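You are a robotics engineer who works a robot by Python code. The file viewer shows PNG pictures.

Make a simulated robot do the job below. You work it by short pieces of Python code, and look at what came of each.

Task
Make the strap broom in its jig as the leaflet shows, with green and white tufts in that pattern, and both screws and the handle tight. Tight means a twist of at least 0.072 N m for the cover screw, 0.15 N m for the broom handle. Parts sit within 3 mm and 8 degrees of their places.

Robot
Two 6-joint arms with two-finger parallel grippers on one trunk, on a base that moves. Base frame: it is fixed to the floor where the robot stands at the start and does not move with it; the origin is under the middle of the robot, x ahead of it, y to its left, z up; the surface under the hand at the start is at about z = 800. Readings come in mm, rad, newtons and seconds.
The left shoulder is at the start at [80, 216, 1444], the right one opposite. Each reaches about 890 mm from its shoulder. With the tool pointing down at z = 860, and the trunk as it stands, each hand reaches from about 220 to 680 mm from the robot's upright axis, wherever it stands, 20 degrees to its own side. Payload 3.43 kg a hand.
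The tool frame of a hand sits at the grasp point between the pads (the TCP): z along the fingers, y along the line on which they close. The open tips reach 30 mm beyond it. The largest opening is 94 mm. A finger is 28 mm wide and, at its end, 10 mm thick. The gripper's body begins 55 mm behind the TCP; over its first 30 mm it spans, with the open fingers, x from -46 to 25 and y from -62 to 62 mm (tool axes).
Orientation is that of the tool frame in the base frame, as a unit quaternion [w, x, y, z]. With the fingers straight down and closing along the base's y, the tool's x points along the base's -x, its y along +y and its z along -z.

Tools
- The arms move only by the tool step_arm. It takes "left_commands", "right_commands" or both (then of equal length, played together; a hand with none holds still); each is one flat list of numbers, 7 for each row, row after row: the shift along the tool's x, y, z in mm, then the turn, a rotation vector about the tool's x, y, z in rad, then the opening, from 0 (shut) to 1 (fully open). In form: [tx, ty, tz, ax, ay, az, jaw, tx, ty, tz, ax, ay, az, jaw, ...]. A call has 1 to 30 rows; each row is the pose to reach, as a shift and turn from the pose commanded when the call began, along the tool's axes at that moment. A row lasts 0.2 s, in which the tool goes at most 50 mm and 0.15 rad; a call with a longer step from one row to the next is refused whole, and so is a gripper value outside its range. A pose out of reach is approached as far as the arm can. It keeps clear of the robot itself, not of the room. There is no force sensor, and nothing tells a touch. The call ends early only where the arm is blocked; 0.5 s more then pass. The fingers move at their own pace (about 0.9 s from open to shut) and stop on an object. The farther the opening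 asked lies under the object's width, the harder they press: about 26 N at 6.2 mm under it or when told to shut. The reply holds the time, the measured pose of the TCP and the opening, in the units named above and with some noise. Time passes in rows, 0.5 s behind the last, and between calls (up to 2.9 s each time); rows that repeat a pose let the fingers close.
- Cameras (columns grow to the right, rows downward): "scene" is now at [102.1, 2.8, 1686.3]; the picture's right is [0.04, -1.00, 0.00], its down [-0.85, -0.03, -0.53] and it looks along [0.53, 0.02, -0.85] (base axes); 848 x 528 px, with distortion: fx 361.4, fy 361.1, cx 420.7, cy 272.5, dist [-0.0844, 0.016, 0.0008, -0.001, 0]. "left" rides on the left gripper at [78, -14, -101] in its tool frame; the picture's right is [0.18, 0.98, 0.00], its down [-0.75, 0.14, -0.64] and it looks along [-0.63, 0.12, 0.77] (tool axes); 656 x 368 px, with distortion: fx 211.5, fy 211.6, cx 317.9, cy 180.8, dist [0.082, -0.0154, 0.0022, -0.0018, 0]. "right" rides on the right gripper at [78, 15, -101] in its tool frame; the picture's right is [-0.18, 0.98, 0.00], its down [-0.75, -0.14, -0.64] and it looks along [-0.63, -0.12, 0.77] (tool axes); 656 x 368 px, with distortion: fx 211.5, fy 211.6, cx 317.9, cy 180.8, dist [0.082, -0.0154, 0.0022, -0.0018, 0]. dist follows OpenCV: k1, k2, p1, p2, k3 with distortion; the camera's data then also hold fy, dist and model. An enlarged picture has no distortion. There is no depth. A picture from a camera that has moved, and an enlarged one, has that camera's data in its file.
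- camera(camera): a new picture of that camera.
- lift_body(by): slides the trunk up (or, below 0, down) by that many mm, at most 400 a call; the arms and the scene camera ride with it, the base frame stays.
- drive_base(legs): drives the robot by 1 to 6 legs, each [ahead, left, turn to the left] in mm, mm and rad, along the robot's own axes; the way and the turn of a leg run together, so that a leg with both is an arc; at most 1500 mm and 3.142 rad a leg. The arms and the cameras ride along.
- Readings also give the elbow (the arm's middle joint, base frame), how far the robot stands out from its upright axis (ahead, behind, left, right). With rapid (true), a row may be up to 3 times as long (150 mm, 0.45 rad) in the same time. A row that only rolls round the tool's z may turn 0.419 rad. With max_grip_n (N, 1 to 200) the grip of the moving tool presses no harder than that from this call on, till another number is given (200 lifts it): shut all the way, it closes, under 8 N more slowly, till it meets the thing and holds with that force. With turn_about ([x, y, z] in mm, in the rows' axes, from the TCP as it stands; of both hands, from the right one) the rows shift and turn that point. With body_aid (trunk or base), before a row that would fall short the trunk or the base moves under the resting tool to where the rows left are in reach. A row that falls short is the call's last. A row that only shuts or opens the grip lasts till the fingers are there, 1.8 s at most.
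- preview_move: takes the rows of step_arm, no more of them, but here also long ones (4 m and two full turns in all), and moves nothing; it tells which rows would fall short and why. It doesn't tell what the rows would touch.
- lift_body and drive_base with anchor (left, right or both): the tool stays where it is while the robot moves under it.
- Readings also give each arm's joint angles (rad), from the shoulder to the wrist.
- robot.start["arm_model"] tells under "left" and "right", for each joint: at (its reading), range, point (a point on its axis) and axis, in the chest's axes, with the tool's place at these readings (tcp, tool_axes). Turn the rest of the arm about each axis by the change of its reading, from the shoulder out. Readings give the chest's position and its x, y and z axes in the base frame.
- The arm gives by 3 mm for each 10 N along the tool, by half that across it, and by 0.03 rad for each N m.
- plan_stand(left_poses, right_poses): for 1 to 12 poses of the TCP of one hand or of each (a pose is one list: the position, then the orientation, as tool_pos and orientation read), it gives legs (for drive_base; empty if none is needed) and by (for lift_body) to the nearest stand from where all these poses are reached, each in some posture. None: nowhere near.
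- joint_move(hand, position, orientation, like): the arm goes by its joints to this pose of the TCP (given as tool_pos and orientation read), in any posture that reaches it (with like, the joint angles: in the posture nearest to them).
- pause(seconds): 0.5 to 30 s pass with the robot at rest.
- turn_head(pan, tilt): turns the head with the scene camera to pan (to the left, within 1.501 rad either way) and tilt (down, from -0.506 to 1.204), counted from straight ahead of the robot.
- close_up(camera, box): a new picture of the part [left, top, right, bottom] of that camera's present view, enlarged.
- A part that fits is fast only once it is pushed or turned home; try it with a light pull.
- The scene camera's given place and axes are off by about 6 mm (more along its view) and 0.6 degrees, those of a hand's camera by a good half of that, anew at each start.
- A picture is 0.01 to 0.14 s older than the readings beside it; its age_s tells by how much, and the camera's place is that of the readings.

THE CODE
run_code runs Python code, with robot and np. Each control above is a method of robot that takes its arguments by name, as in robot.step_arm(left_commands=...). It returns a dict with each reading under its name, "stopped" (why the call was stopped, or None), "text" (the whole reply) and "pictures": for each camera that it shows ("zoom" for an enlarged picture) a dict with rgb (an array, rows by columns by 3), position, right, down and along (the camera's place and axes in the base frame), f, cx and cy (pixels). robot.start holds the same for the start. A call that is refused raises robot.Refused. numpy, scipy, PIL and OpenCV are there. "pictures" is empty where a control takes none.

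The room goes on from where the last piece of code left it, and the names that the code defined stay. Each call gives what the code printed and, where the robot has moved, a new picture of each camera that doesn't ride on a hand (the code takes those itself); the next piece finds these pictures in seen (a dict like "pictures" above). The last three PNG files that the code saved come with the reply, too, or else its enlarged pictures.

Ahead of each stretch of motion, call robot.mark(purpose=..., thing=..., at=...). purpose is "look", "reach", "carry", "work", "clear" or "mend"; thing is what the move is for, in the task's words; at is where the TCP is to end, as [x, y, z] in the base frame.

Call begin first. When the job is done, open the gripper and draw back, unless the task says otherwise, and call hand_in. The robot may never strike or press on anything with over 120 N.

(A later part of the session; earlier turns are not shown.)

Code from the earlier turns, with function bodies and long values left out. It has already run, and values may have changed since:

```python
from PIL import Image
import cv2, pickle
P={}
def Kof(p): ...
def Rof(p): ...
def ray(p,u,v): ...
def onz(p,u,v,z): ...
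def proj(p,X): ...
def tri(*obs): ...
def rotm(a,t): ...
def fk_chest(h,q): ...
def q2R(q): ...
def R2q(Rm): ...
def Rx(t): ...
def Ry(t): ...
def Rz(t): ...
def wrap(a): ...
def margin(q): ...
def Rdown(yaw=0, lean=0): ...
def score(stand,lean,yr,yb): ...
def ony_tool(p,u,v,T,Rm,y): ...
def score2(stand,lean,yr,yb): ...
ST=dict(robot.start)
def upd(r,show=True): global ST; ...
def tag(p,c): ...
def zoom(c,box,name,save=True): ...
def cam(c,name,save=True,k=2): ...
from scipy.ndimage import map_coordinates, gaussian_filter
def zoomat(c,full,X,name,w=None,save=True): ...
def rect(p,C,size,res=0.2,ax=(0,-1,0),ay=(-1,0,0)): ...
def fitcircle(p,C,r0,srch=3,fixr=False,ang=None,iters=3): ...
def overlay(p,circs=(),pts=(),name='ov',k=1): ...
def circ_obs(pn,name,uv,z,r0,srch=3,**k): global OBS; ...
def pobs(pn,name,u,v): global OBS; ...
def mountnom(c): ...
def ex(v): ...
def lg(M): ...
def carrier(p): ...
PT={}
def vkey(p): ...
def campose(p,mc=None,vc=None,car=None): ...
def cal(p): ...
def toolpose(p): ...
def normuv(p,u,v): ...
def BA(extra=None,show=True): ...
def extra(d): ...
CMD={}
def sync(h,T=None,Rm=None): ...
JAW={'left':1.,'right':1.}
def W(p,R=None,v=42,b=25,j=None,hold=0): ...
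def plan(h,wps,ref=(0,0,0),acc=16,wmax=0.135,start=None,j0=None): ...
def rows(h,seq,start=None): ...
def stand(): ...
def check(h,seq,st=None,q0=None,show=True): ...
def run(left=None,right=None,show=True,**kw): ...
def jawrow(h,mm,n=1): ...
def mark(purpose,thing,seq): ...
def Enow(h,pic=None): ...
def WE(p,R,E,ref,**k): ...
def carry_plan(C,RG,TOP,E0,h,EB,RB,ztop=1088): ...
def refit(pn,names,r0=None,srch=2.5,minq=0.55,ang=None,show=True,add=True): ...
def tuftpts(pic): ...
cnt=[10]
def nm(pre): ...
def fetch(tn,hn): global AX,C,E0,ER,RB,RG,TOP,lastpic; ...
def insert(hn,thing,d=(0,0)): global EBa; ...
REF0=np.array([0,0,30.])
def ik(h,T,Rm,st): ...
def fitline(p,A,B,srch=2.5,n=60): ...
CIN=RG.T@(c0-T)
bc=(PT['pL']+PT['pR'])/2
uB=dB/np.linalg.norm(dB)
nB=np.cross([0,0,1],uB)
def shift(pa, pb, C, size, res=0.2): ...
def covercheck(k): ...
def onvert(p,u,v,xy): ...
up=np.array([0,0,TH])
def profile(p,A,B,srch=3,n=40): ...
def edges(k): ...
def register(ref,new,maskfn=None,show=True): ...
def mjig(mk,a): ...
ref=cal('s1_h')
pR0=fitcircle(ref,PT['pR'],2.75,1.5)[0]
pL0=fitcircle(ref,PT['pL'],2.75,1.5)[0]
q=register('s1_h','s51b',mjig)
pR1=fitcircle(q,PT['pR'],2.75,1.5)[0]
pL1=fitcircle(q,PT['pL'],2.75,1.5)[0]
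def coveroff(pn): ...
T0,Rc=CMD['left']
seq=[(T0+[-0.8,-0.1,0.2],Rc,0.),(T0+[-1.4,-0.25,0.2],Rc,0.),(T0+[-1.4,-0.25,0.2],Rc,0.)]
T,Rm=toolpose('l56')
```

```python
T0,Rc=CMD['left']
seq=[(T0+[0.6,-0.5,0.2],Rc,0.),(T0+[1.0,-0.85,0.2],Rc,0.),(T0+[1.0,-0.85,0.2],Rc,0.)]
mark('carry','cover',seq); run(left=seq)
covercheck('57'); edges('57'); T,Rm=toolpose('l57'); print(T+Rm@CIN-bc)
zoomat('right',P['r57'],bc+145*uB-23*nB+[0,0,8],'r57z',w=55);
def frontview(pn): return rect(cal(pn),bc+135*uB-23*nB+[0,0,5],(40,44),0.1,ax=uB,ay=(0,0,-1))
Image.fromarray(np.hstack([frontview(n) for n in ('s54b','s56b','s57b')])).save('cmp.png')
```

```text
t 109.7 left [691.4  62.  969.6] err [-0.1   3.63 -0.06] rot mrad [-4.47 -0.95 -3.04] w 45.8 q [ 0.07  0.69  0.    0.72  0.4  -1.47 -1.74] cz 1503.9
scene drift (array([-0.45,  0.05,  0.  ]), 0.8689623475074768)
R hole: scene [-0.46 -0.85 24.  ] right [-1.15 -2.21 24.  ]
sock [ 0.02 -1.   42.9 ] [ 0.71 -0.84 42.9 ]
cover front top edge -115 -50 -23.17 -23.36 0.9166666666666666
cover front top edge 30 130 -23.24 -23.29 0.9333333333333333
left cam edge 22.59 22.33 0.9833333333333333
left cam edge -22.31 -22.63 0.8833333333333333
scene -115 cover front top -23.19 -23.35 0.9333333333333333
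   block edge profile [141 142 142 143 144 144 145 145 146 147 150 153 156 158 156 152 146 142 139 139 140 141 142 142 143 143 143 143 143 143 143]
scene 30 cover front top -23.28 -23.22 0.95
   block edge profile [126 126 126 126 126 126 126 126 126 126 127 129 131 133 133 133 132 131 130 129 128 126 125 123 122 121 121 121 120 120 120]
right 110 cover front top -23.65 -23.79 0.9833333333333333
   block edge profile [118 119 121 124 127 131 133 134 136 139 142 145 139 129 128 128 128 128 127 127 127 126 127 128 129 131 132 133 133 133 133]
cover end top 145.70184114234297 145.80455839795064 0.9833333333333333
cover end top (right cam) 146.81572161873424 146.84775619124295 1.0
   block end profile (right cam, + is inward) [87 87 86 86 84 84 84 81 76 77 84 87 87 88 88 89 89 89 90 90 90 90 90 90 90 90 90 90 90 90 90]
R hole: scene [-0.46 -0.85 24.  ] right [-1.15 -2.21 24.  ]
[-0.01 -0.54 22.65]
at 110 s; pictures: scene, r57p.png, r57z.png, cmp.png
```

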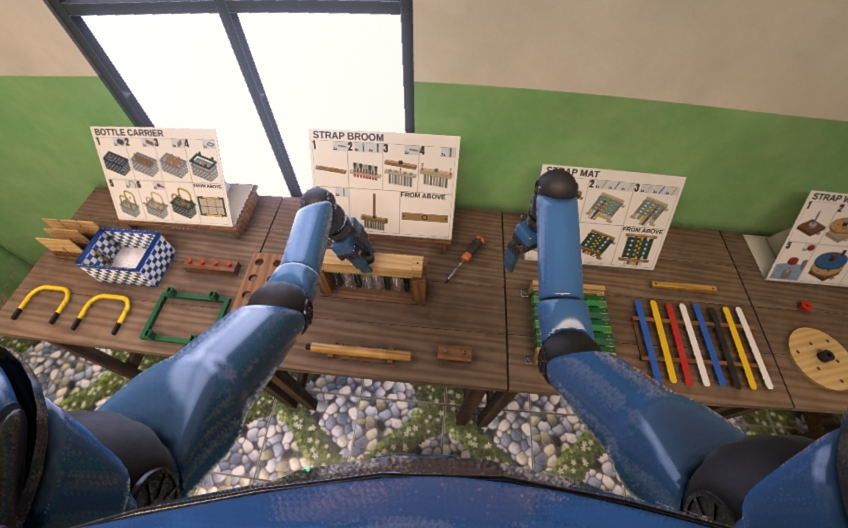

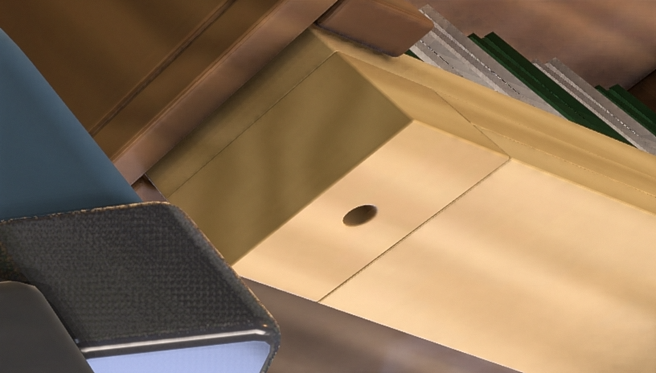

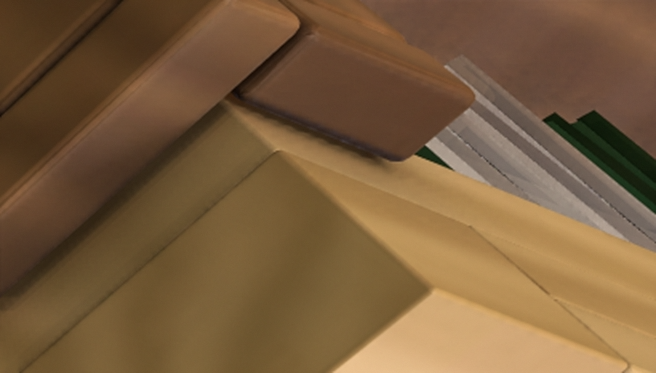

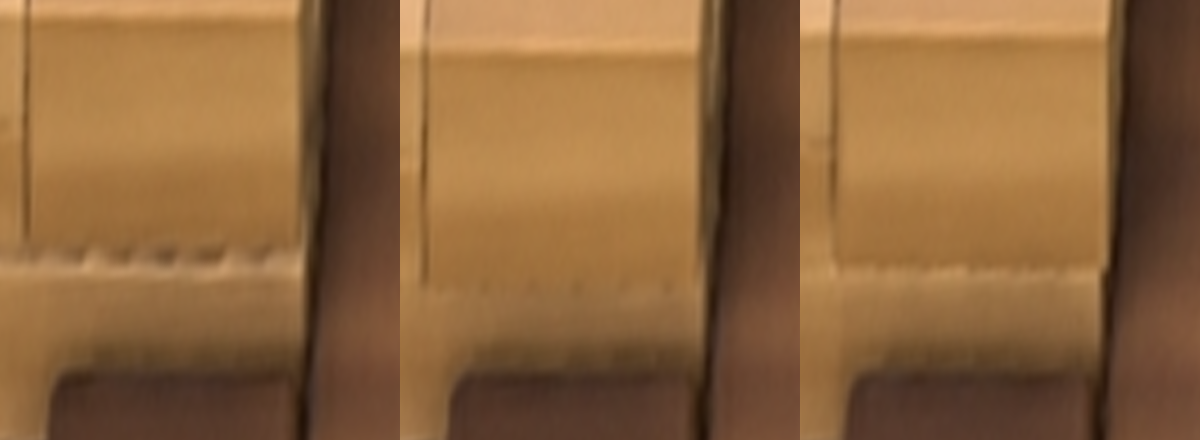

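```python
seq=jawrow('left',60); mark('clear','cover',seq); run(left=seq)
cam('left','l58',False);cam('scene','s58',False)
zoomat('scene',P['s58'],[491,-186,828],'s58s',w=50)
zoomat('left',P['l58'],[491,-186,828],'l58s',w=60)
pl,pr,ps=cal('l51s'),cal('r_screws'),cal('s1_c')
X,e=tri((pl,321,264),(pr,398.5,187),(ps,449,339)); print('head top',X,e)
for p in (pl,pr): print(fitcircle(p,X,3.6,0.8),fitcircle(p,X,3.0,0.4))
print('hole in holder',onvert(pl,367,139,X), 'head underside', onvert(pl,346,203,X))
d=np.linalg.norm(X-pl['position']); print('mm/px',d/pl['f'],pl['f'])
zoomat('scene',P['s58'],PT['pR']+up,'s58p',w=50,save=False)
zoomat('left',P['l58'],[850,60,1050],'l58leaf',w=110,save=False)
Image.fromarray(P['l4']['rgb'][215:290,480:590][::-1,::-1]).resize((880,600),Image.LANCZOS).save('leafscrew.png')
```

```text
t 110.5 left [691.9  62.  969.3] err [ 0.4   3.63 -0.36] rot mrad [-4.47 -0.95 -3.04] w 59.5 q [ 0.07  0.69  0.    0.72  0.4  -1.47 -1.75] cz 1503.9
head top [ 492.85 -160.86  830.45] [0.53, 0.19, 0.49]
(array([ 492.45, -161.29,  830.45]), np.float64(3.1912115647486563), 0.7333333333333333) (array([ 492.52, -161.09,  830.45]), np.float64(3.057857508662689), 0.8555555555555555)
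(array([ 493.15, -161.04,  830.45]), np.float64(3.2141993829424784), 0.8111111111111111) (array([ 493.2 , -160.53,  830.45]), np.float64(2.819160674809074), 0.9222222222222223)
hole in holder [ 493.26 -161.09  818.71] head underside [ 493.41 -161.17  824.9 ]
mm/px 0.089671611992379 1778.8
at 111 s; pictures: scene, s58s.png, l58s.png, leafscrew.png
```

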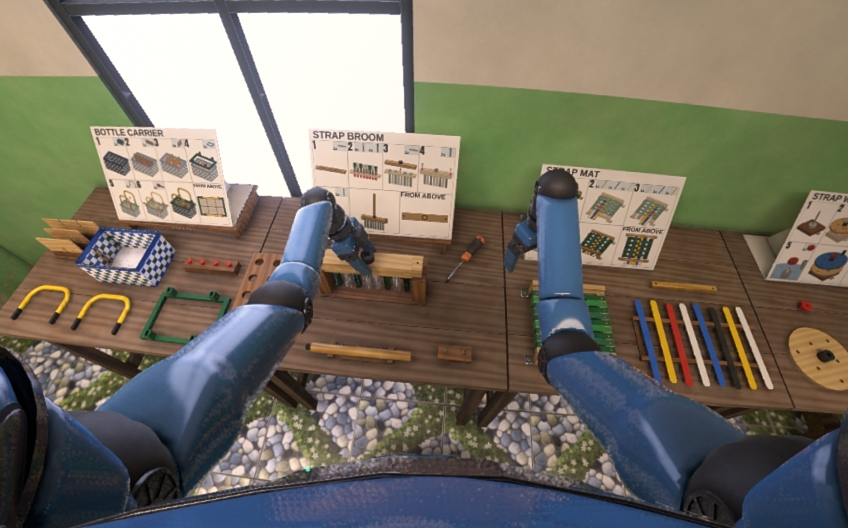

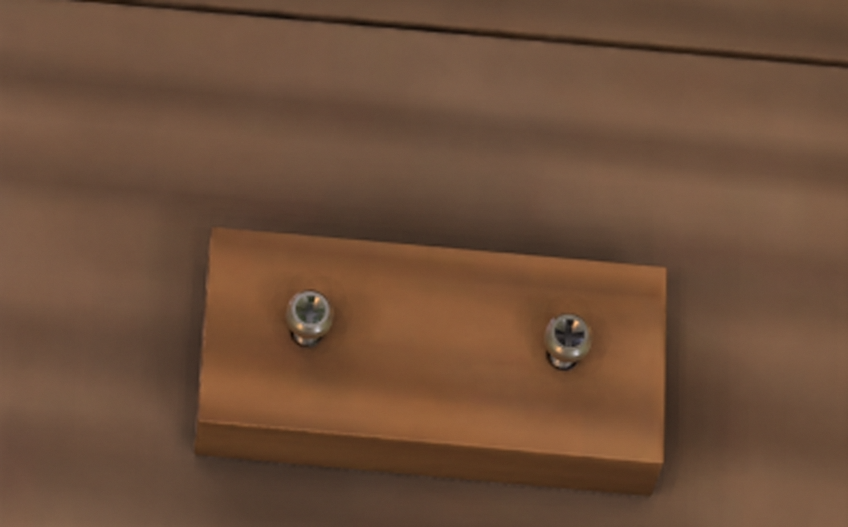

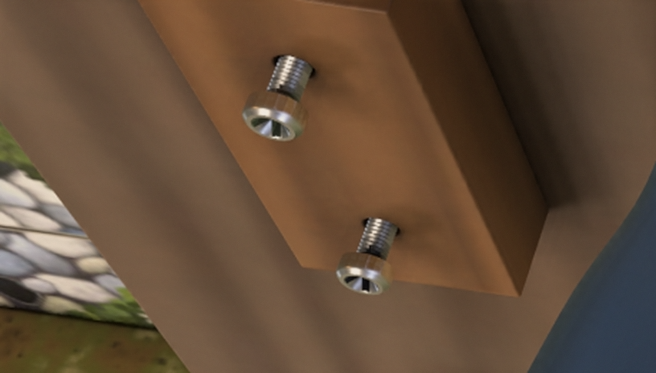

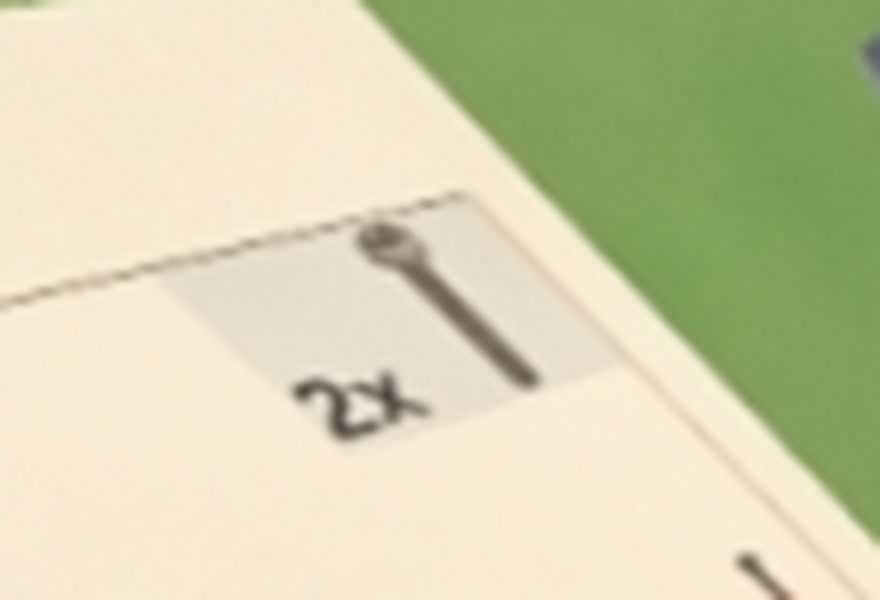

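```python
pobs('l51s','s1',*proj(pl,fitcircle(pl,X,3.1,0.6)[0])); pobs('r_screws','s1',*proj(pr,fitcircle(pr,X,3.1,0.6)[0]))
p=cal('s58s'); S1=onz(p,311,307,830.5); S2=onz(p,569,331,830.5); print(S1,S2); S2=S2-S1+X; S1=X.copy(); print(S2)
RS=Rdown(-np.pi/2-0.05,0); ES=np.array([-0.3,2.5,1.5,-3,-3,0.5])
def toscrew(S):
    T0,Rc=CMD['left']; p0=T0+Rc@REF0
    seq=plan('left',[W([p0[0],p0[1],1003],v=28,b=20),W([595,min(p0[1]-40,(p0[1]+S[1])/2),992],Rc@ex(0.4*lg(Rc.T@RS)),v=44,b=50),WE([S[0],S[1],872],RS,ES,REF0,v=44,b=18,j=22),WE([S[0],S[1],838],RS,ES,REF0,v=14)],REF0)
    m,_=check('left',seq); assert m>3
    mark('reach','cover screw',seq); run(left=seq)
    n=nm('l'); cam('left',n,False); zoomat('left',P[n],S,n+'s',w=110); return n
cnt[0]=60; n=toscrew(S1)
p=cal(n+'s'); C,r,ql=fitcircle(p,S1,3.1,1.5); T,Rm=toolpose(n); print(C,r,ql,'tip',T+Rm@REF0,Enow('left',n))
overlay(p,[(C,r),(C-[0,0,1.2],4.5),(C-[0,0,5],4.5),(C-[0,0,12],3)],name=n+'s',k=2);
```

```text
[ 493.5  -161.08  830.5 ] [ 490.5 -210.8  830.5]
[ 489.85 -210.57  830.45]
left 14 rows; reach margin 23.3 joint margins [1.23 1.43 9.   0.71 2.47 0.25 1.27] max jump 0.18 end q [-0.64  0.32  0.    1.05 -0.   -1.37 -0.98]
t 114.1 left [ 492.4 -161.4  868.3] err [-0.75  1.96  1.8 ] rot mrad [ 2.73 -0.31  0.97] w 21.8 q [-0.63  0.31  0.    1.07 -0.   -1.38 -0.99] cz 1503.9
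[ 492.3  -160.26  830.45] 3.267026511701543 0.8111111111111111 tip [ 492.27 -161.21  838.21] [-0.78  2.02  1.71  1.25  0.5   1.11]
at 114 s; pictures: scene, l61s.png
```

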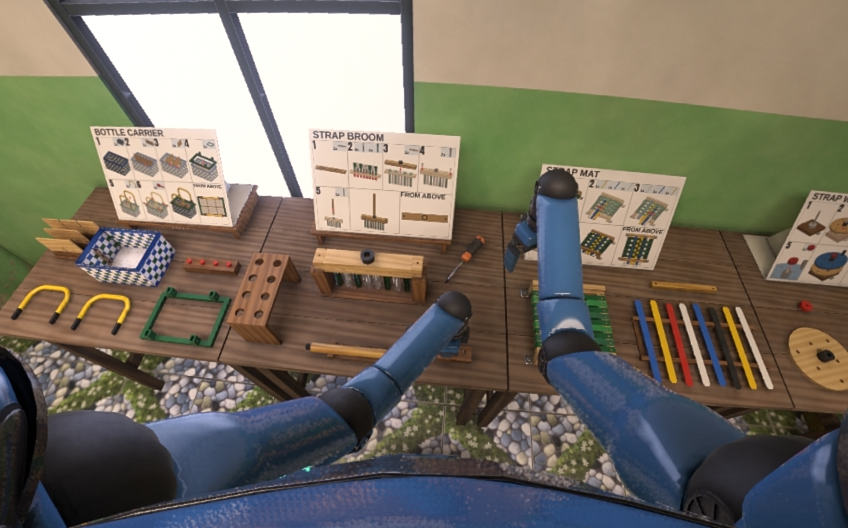

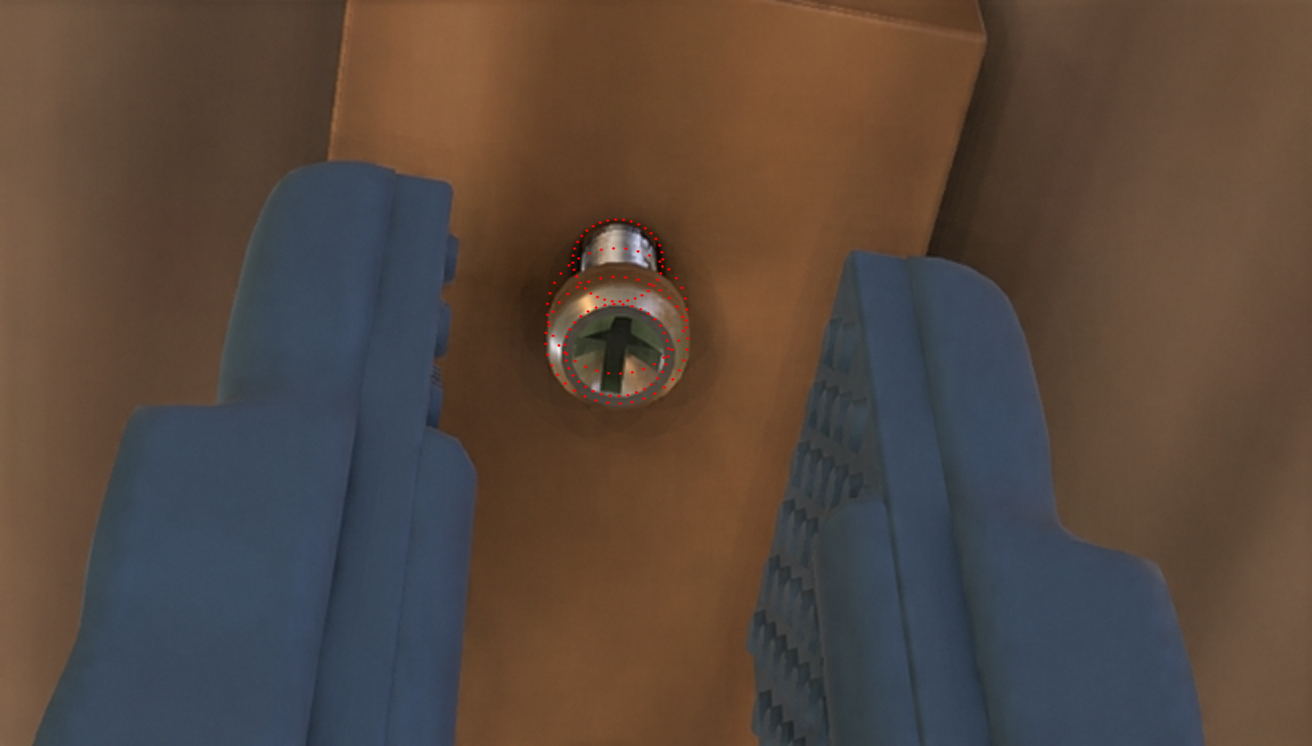

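```python
def gripscrew(n,C):
    E=Enow('left',n)
    seq=plan('left',[WE([C[0],C[1],823.8],RS,E,REF0,v=8)],REF0); seq+=[(seq[-1][0],seq[-1][1],0.)]
    mark('reach','cover screw',seq); run(left=seq)
    n=nm('l'); cam('left',n,False); zoomat('left',P[n],C,n+'s',w=110); return n
C1=C.copy(); n=gripscrew(n,C1)
p=cal(n+'s'); C,r,ql=fitcircle(p,C1,3.1,1.5); T,RG=toolpose(n); print(C,r,ql,'in tool',RG.T@(C-T),Enow('left',n))
overlay(p,[(C,r),(C-[0,0,12],3)],name=n+'s',k=2);
```

```text
t 115.6 left [ 494.1 -161.1  853.3] err [1.02 1.18 1.21] rot mrad [-4.48 -2.18  3.03] w 8.2 q [-0.63  0.32  0.    1.    0.   -1.32 -0.99] cz 1503.9
[ 491.65 -160.57  830.45] 3.2647561158572542 0.6222222222222222 in tool [ 0.53 -2.34 22.65] [ 0.78  1.19  1.02 -4.15 -3.86  2.9 ]
at 116 s; pictures: scene, l62s.png
```

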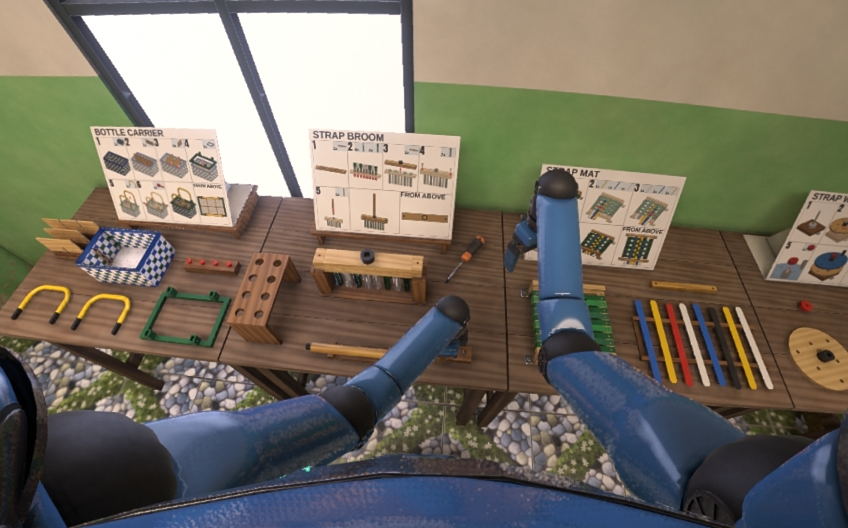

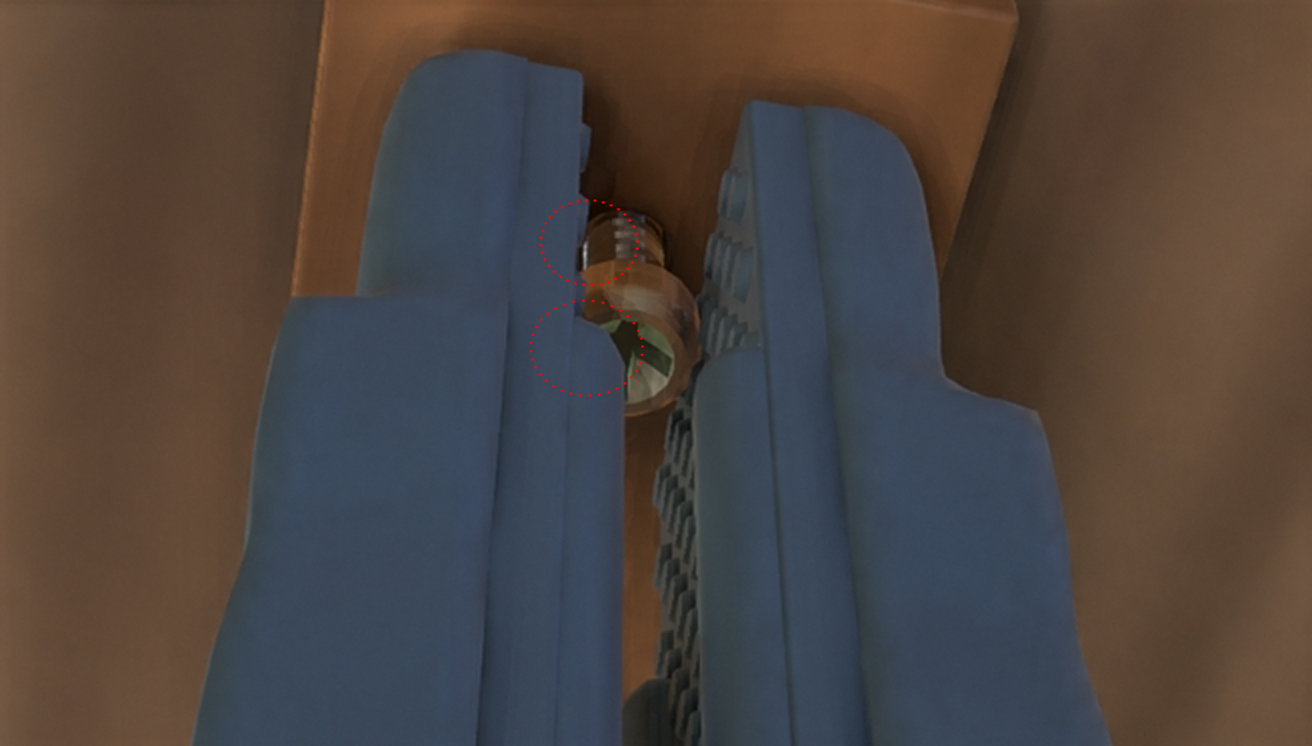

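```python
HD=RG.T@(onz(p,315,181,830.45)-T); print(HD)
HD=np.array([HD[0],0,23.0])
def carryscrew(n,hole,zhead=997):
    E0=Enow('left',n); T,RG=toolpose(n); c=T+RG@HD; EBs=np.array([-1.0,3.2,1.0,-3,-2,0])
    seq=plan('left',[WE(c+[0,0,24],RG,E0,HD,v=10,b=5),WE([c[0]+5,c[1]+5,930],RS,E0,HD,v=42,b=40),WE([610,0.35*c[1]+0.65*hole[1],1022],RS,EBs,HD,v=44,b=40),WE([hole[0],hole[1],1022],RS,EBs,HD,v=40,b=14),WE([hole[0],hole[1],zhead],RS,EBs,HD,v=10)],HD)
    m,_=check('left',seq); assert m>3
    mark('carry','cover screw',seq); run(left=seq)
def lookscrew(hole,w=60):
    k=str(cnt[0]+1); cnt[0]+=1
    cam('left','l'+k,False);cam('scene','s'+k,False);cam('right','r'+k,False)
    zoomat('left',P['l'+k],hole+[0,0,4],'l%sh'%k,w=w,save=False);zoomat('scene',P['s'+k],hole+[0,0,4],'s%sh'%k,w=36,save=False);zoomat('right',P['r'+k],hole+[0,0,8],'r%sh'%k,w=50,save=False)
    for c in 'lsr': Image.fromarray(P[c+k+'h']['rgb']).save(c+'_h.png')
    return k
HR=PT['pR']+up; HL=PT['pL']+up
carryscrew(n,HR); k=lookscrew(HR)
```

```text
[ 0.02  0.38 22.67]
left 13 rows; reach margin 35.2 joint margins [1.23 1.43 9.   0.83 2.86 0.2  1.71] max jump 0.16 end q [-0.32  0.72  0.    0.86 -0.   -1.59 -1.3 ]
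t 118.7 left [ 684.1  -78.9 1020.6] err [0.07 2.6  1.6 ] rot mrad [-0.1   0.75  1.92] w 8.1 q [-0.32  0.71  0.    0.89 -0.   -1.6  -1.3 ] cz 1503.9
at 119 s; pictures: scene, l_h.png, s_h.png, r_h.png
```

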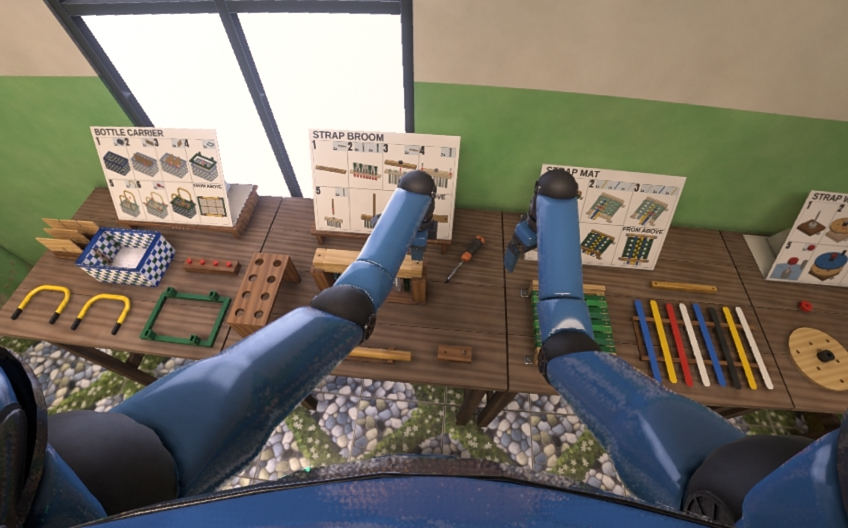

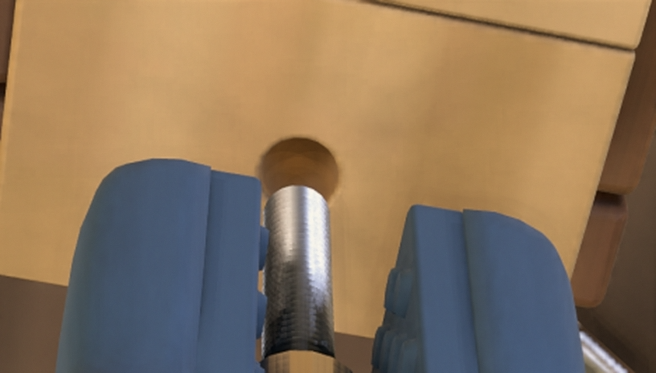

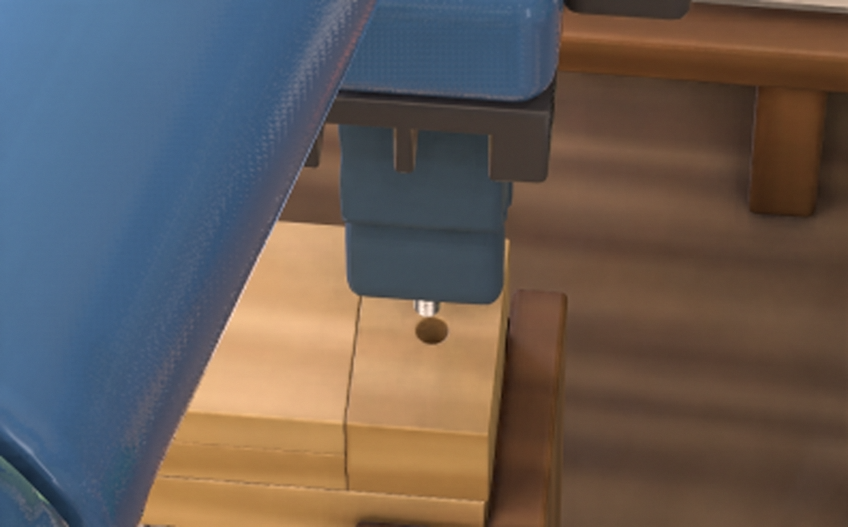

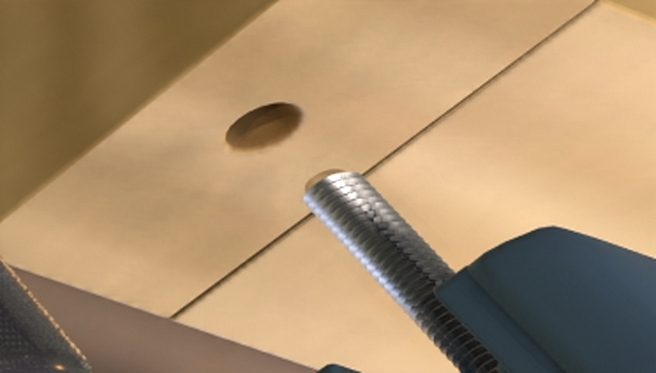

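```python
def anchored(pn,H,r0=3.0,srch=2.2,ang=None):
    p=cal(pn); C,r,ql=fitcircle(p,H,r0,srch,ang=ang); p['position']=p['position']+(H-C); return p,C-H,r,ql
def latdir(p,H):
    d=H-p['position']; d[2]=0; d/=np.linalg.norm(d); return np.array([d[1],-d[0],0])
def shank(p,H,z1,z2,r=2.45,srch=3.0):
    ax=latdir(p,H); im=rect(p,H+[0,0,(z1+z2)/2],(2*(srch+r+1),z2-z1),0.05,ax=ax,ay=(0,0,-1)).astype(float)
    g=np.linalg.norm(np.gradient(gaussian_filter(im,(3,2,0)),axis=1),axis=-1).mean(0); n=len(g); xs=(np.arange(n)-n/2)*0.05
    best=max(((np.sqrt(np.interp(c-rr,xs,g)*np.interp(c+rr,xs,g)),c,rr) for c in np.arange(-srch,srch,0.03) for rr in np.arange(r-.15,r+.25,0.05)))
    return ax,best[1],best[2]
def sideviews(ps,H,name='side',size=(20,36),zc=12,res=0.05,lines=(2.45,)):
    ims=[]
    for p in ps:
        im=rect(p,H+[0,0,zc],size,res,ax=latdir(p,H),ay=(0,0,-1)).copy(); h,w=im.shape[:2]
        for x in (0,)+tuple(lines)+tuple(-l for l in lines): im[::6,int(round(w/2+x/res))]=(0,255,255) if x==0 else (255,0,0)
        for z in range(-50,300,5):
            y=int(round(h/2-(z-zc)/res))
            if 0<=y<h: im[y,:12 if z%10 else 25]=(255,0,0); cv2.putText(im,str(z),(28,y+4),0,0.4,(0,255,255),1)
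        ims.append(im)
    Image.fromarray(np.hstack(ims)).save(name+'.png')
def screwoff(k,H,zr={'l':(6,14),'s':(5,8),'r':(8,16)},cams='lsr'):
    ps=[];A=[];b=[]
    for c in cams:
        p,d,r,ql=anchored(c+k+'h',H); ax,off,rr=shank(p,H,*zr[c]); print(c,'hole bias',d[:2],round(r,2),round(ql,2),'lateral',ax[:2],round(off,2),'r',round(rr,2)); ps.append(p);A.append(ax[:2]);b.append(off)
    x=np.linalg.lstsq(np.array(A),np.array(b),rcond=None)[0]; print('offset',x,'res',np.array(A)@x-b); sideviews(ps,H); return x
x=screwoff(k,HR)
```

```text
l hole bias [ 0.59 -1.38] 3.14 0.82 lateral [-0.99 -0.11] 0.3 r 2.45
s hole bias [ 0.07 -1.11] 3.1 1.0 lateral [ 0.05 -1.  ] -0.84 r 2.3
r hole bias [-0.51 -2.5 ] 3.13 1.0 lateral [ 0.94 -0.35] -0.45 r 2.35
offset [-0.3   0.78] res [-0.09  0.04 -0.1 ]
at 119 s; pictures: side.png
```

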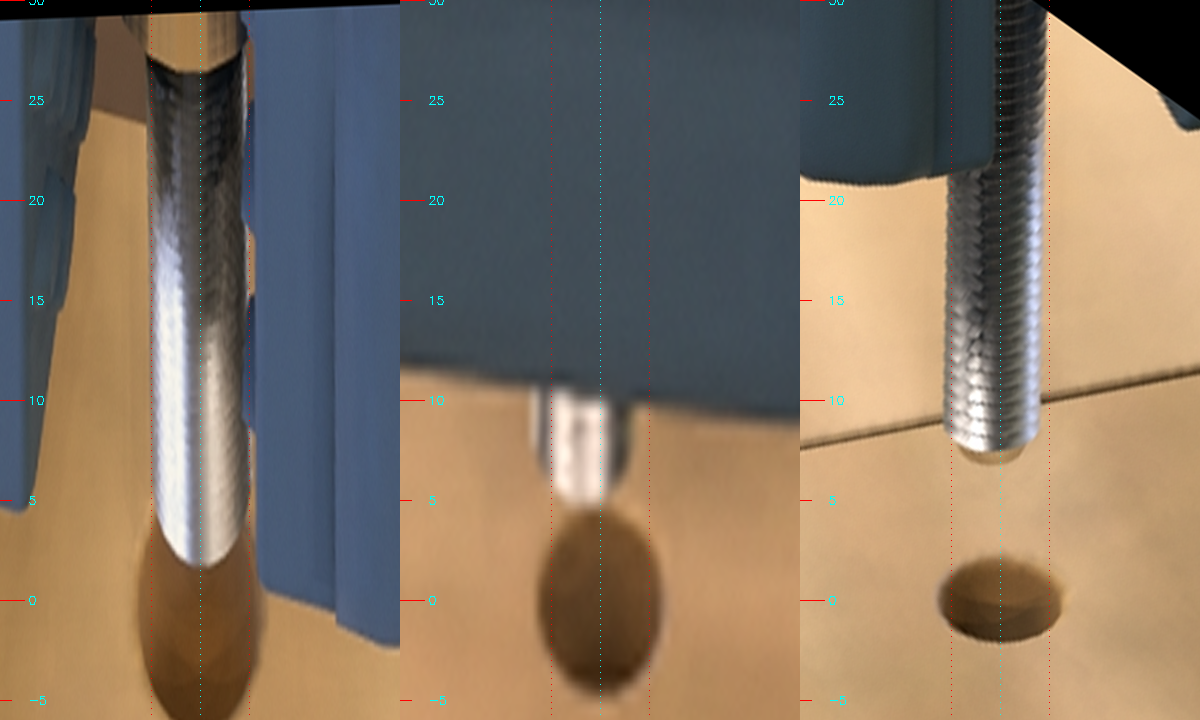

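```python
def nudge(h,d,n=3,hold=1,j=None):
    T0,Rc=CMD[h]; d=np.array(d,float); s=[0.5-0.5*np.cos(np.pi*(i+1)/n) for i in range(n)]+[1]*hold
    return [(T0+d*a,Rc,JAW[h] if j is None else j) for a in s]
seq=nudge('left',[-x[0],-x[1],-6.5],3,0); mark('carry','cover screw',seq); run(left=seq)
k=lookscrew(HR); x=screwoff(k,HR,{'l':(2,9),'s':(0,3),'r':(3,12)})
```

```text
t 119.7 left [ 683.6  -80.4 1013.7] err [-0.73  1.88  1.2 ] rot mrad [-0.1   0.75  1.92] w 8.1 q [-0.32  0.72  0.    0.86 -0.   -1.58 -1.3 ] cz 1503.9
l hole bias [-0.02 -0.94] 2.87 0.8 lateral [-0.99 -0.11] -0.03 r 2.3
s hole bias [-0.04 -1.  ] 3.14 0.88 lateral [ 0.05 -1.  ] 0.75 r 2.3
r hole bias [0.7  0.26] 1.86 0.74 lateral [ 0.94 -0.35] -0.03 r 2.4
offset [-0.08 -0.67] res [ 0.18 -0.09  0.19]
at 120 s; pictures: scene, s_h.png, r_h.png, side.png
```

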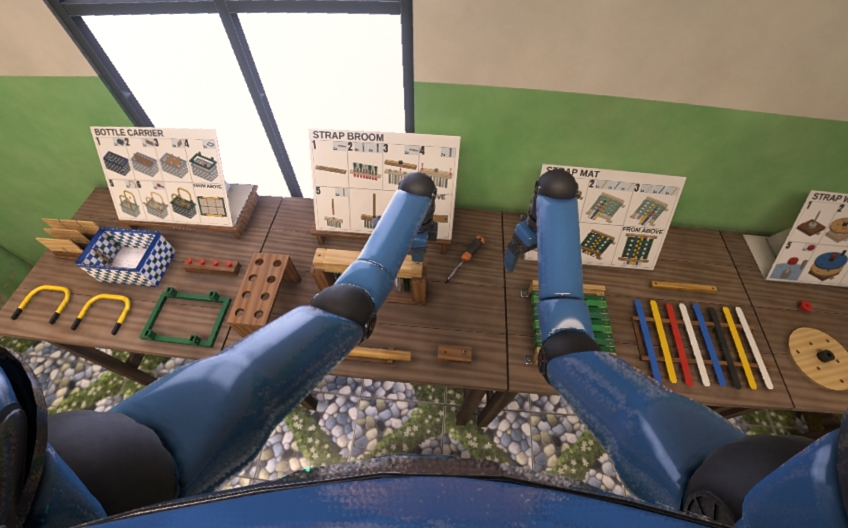

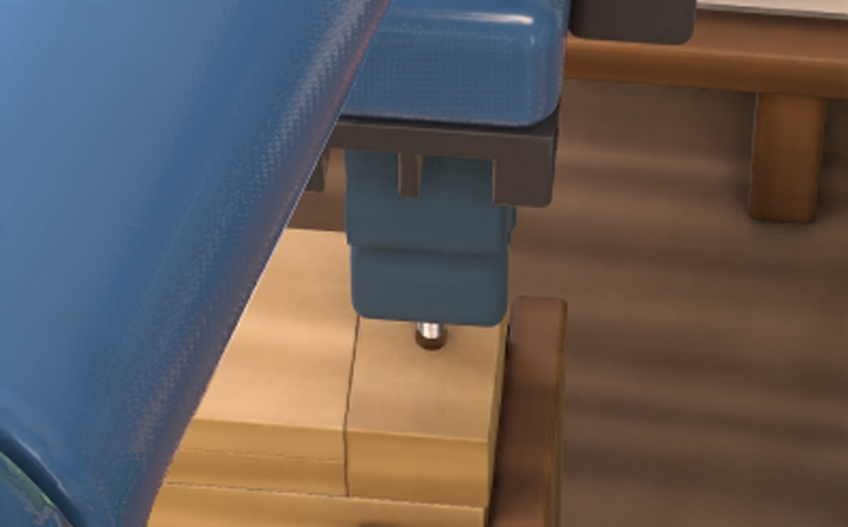

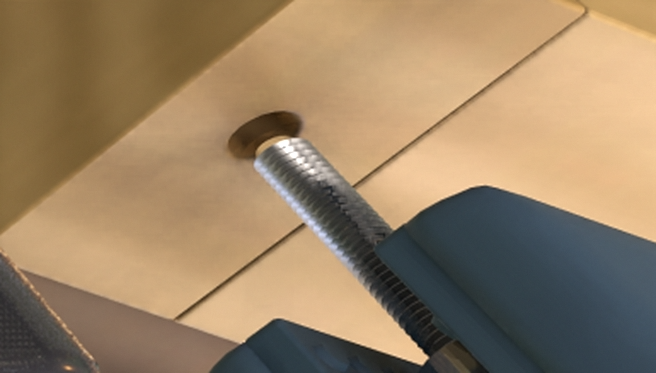

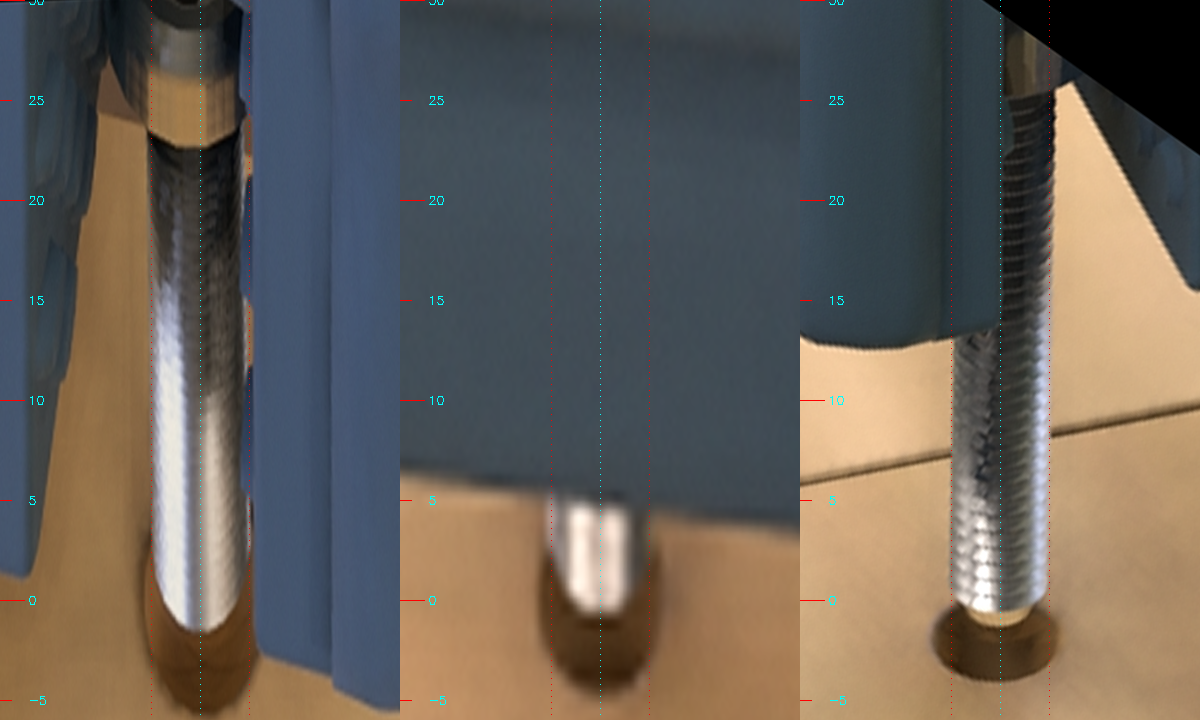

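```python
def lowerscrew(d,depth):
    T0,Rc=CMD['left']; d=np.r_[d,0]
    seq=plan('left',[W(T0+d+[0,0,-1],v=2,b=0.5),W(T0+d+[0,0,-6],v=3,b=1),W(T0+d+[0,0,-depth],v=6)])
    mark('carry','cover screw',seq); run(left=seq)
lowerscrew([0,0],23.6)
k=lookscrew(HR,w=90); T,Rm=toolpose('l'+k); print(T+Rm@REF0-HR)
```

```text
t 121.4 left [683.9 -79.4 989.2] err [-0.43  2.88  0.3 ] rot mrad [1.35 2.13 1.92] w 8.2 q [-0.32  0.73  0.    0.75 -0.   -1.49 -1.29] cz 1503.9
[ 0.82 -1.15  0.72]
at 122 s; pictures: scene, l_h.png, s_h.png, r_h.png
```

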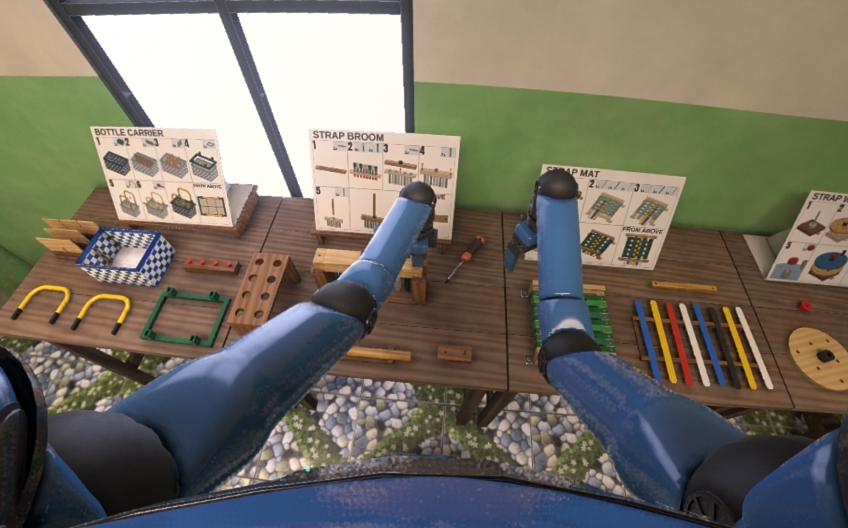

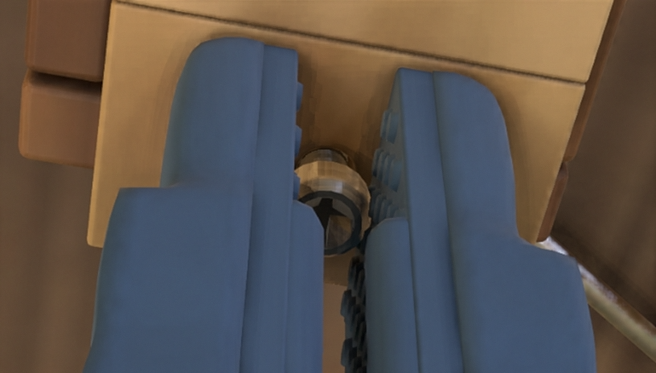

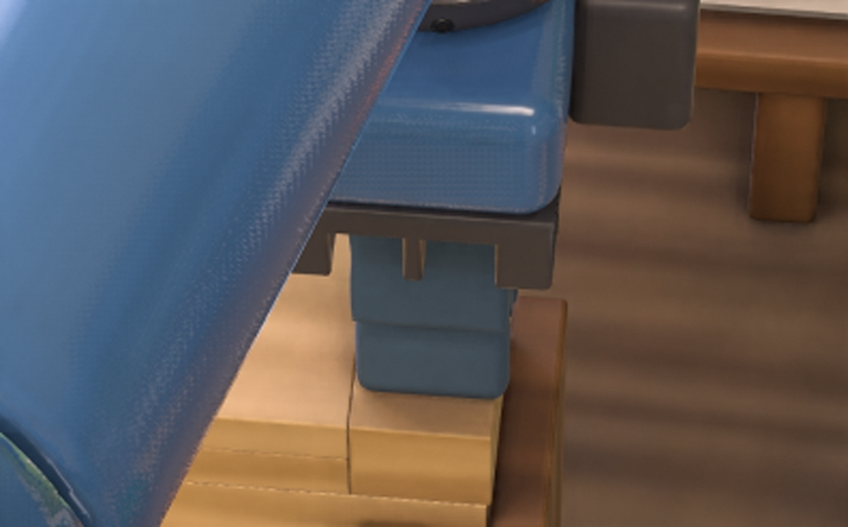

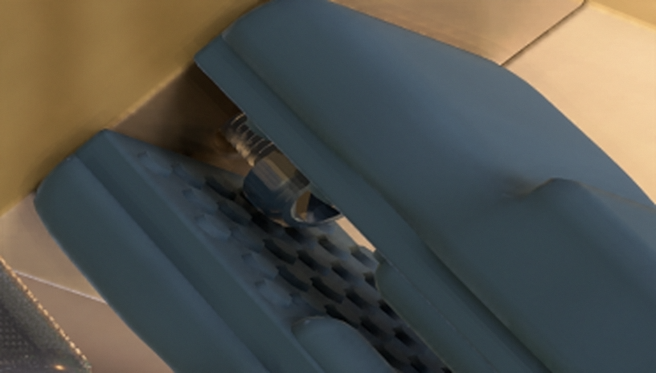

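```python
seq=jawrow('left',20); mark('clear','cover screw',seq); run(left=seq)
k=lookscrew(HR,w=90); kR=k
ES=np.array([0.0,1.8,1.5,-1,-2,1])
def toscrew2(S):
    T0,Rc=CMD['left']; p0=T0+Rc@REF0
    seq=plan('left',[W([p0[0],p0[1],988],v=22,b=12),W([600,(p0[1]+S[1])/2,980],v=44,b=45),WE([S[0],S[1],872],RS,ES,REF0,v=44,b=18,j=22),WE([S[0],S[1],838],RS,ES,REF0,v=14)],REF0)
    m,_=check('left',seq); assert m>3
    mark('reach','cover screw',seq); run(left=seq)
    n=nm('l'); cam('left',n,False); zoomat('left',P[n],S,n+'s',w=110,save=False); return n
n=toscrew2(S2)
p=cal(n+'s'); C,r,ql=fitcircle(p,S2,3.2,1.5); T,Rm=toolpose(n); print(C,r,ql,'tip',T+Rm@REF0,Enow('left',n))
a=overlay(p,[(C,r),(C-[0,0,12],3)],name=None)
Image.fromarray(np.hstack([a,P['l'+kR+'h']['rgb'][:a.shape[0]]])).save('chk.png')
```

```text
t 122.3 left [683.4 -80.4 991.7] err [-0.93  1.88  2.8 ] rot mrad [-0.1   0.75  1.92] w 19.6 q [-0.32  0.73  0.    0.75 -0.   -1.49 -1.3 ] cz 1503.9
left 11 rows; reach margin 24.9 joint margins [1.15 1.43 9.   0.73 2.86 0.32 1.71] max jump 0.14 end q [-0.72  0.42  0.    0.89  0.   -1.31 -0.9 ]
t 125.1 left [ 489.1 -209.6  868.6] err [-0.75  2.77  2.1 ] rot mrad [-3.89 -4.76  5.75] w 22.0 q [-0.72  0.41  0.    0.92  0.   -1.32 -0.9 ] cz 1503.9
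[ 490.45 -210.71  830.45] 3.252660265503958 0.7777777777777778 tip [ 489.29 -209.68  838.48] [-0.64  2.78  1.98 -4.11 -4.63  5.92]
at 125 s; pictures: scene, s_h.png, r_h.png, chk.png
```

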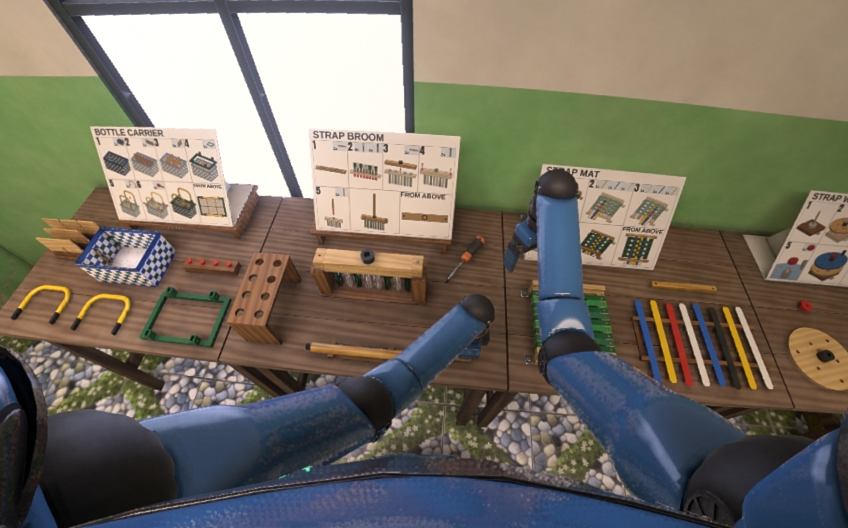

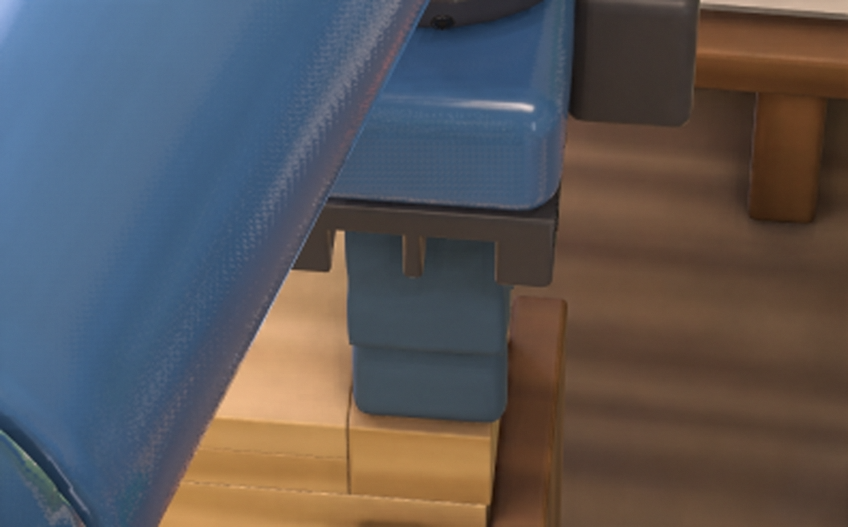

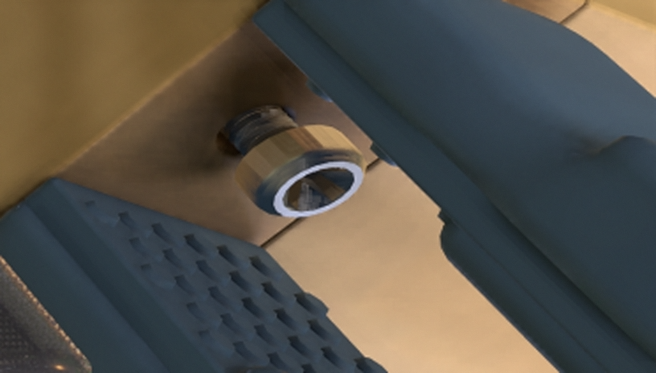

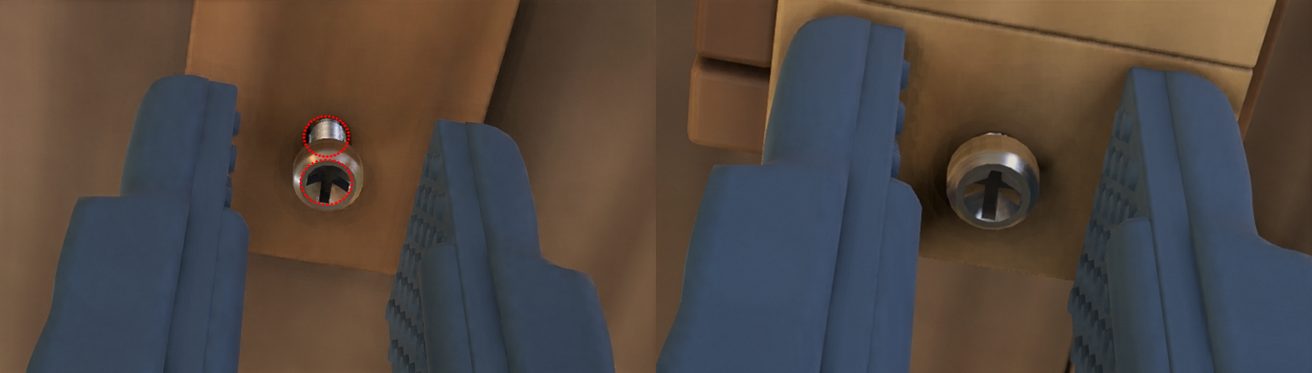

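```python
cam('scene','s70',False);zoomat('scene',P['s70'],bc+up,'s70b',save=False);zoomat('scene',P['s70'],HR,'s70r',w=36,save=False)
cam('right','r70',False);zoomat('right',P['r70'],HR+[0,0,5],'r70r',w=50,save=False)
p=cal('s70b'); HLm=fitcircle(p,HL,3,2)[0]; SK=fitcircle(p,bc+[0,0,44.4],9.3,2)[0]; print(HLm-HL,SK-bc)
C2=C.copy(); n=gripscrew(n,C2)
assert 7<ST['left_width']<9.5
HD=np.array([0,0,23.0]); carryscrew(n,HL+[0,-0.6,0],995); k=lookscrew(HL)
```

```text
[ 0.37 -1.48  0.  ] [ 0.41 -1.55 44.4 ]
t 127.0 left [ 490.9 -211.3  854.1] err [-0.19  2.19  2.28] rot mrad [ 0.08 -6.15  2.17] w 8.1 q [-0.72  0.45  0.    0.81 -0.01 -1.25 -0.9 ] cz 1503.9
left 19 rows; reach margin 30.3 joint margins [1.15 1.46 9.   0.78 2.86 0.12 1.25] max jump 0.16 end q [ 0.13  0.68  0.    0.94 -0.   -1.62 -1.75]
t 131.2 left [ 696.6  184.4 1017.6] err [-2.42  2.95  0.6 ] rot mrad [-4.37 -0.56  4.75] w 8.0 q [ 0.14  0.67  0.    0.96  0.   -1.63 -1.76] cz 1503.9
at 131 s; pictures: scene, l_h.png, s_h.png, r_h.png
```

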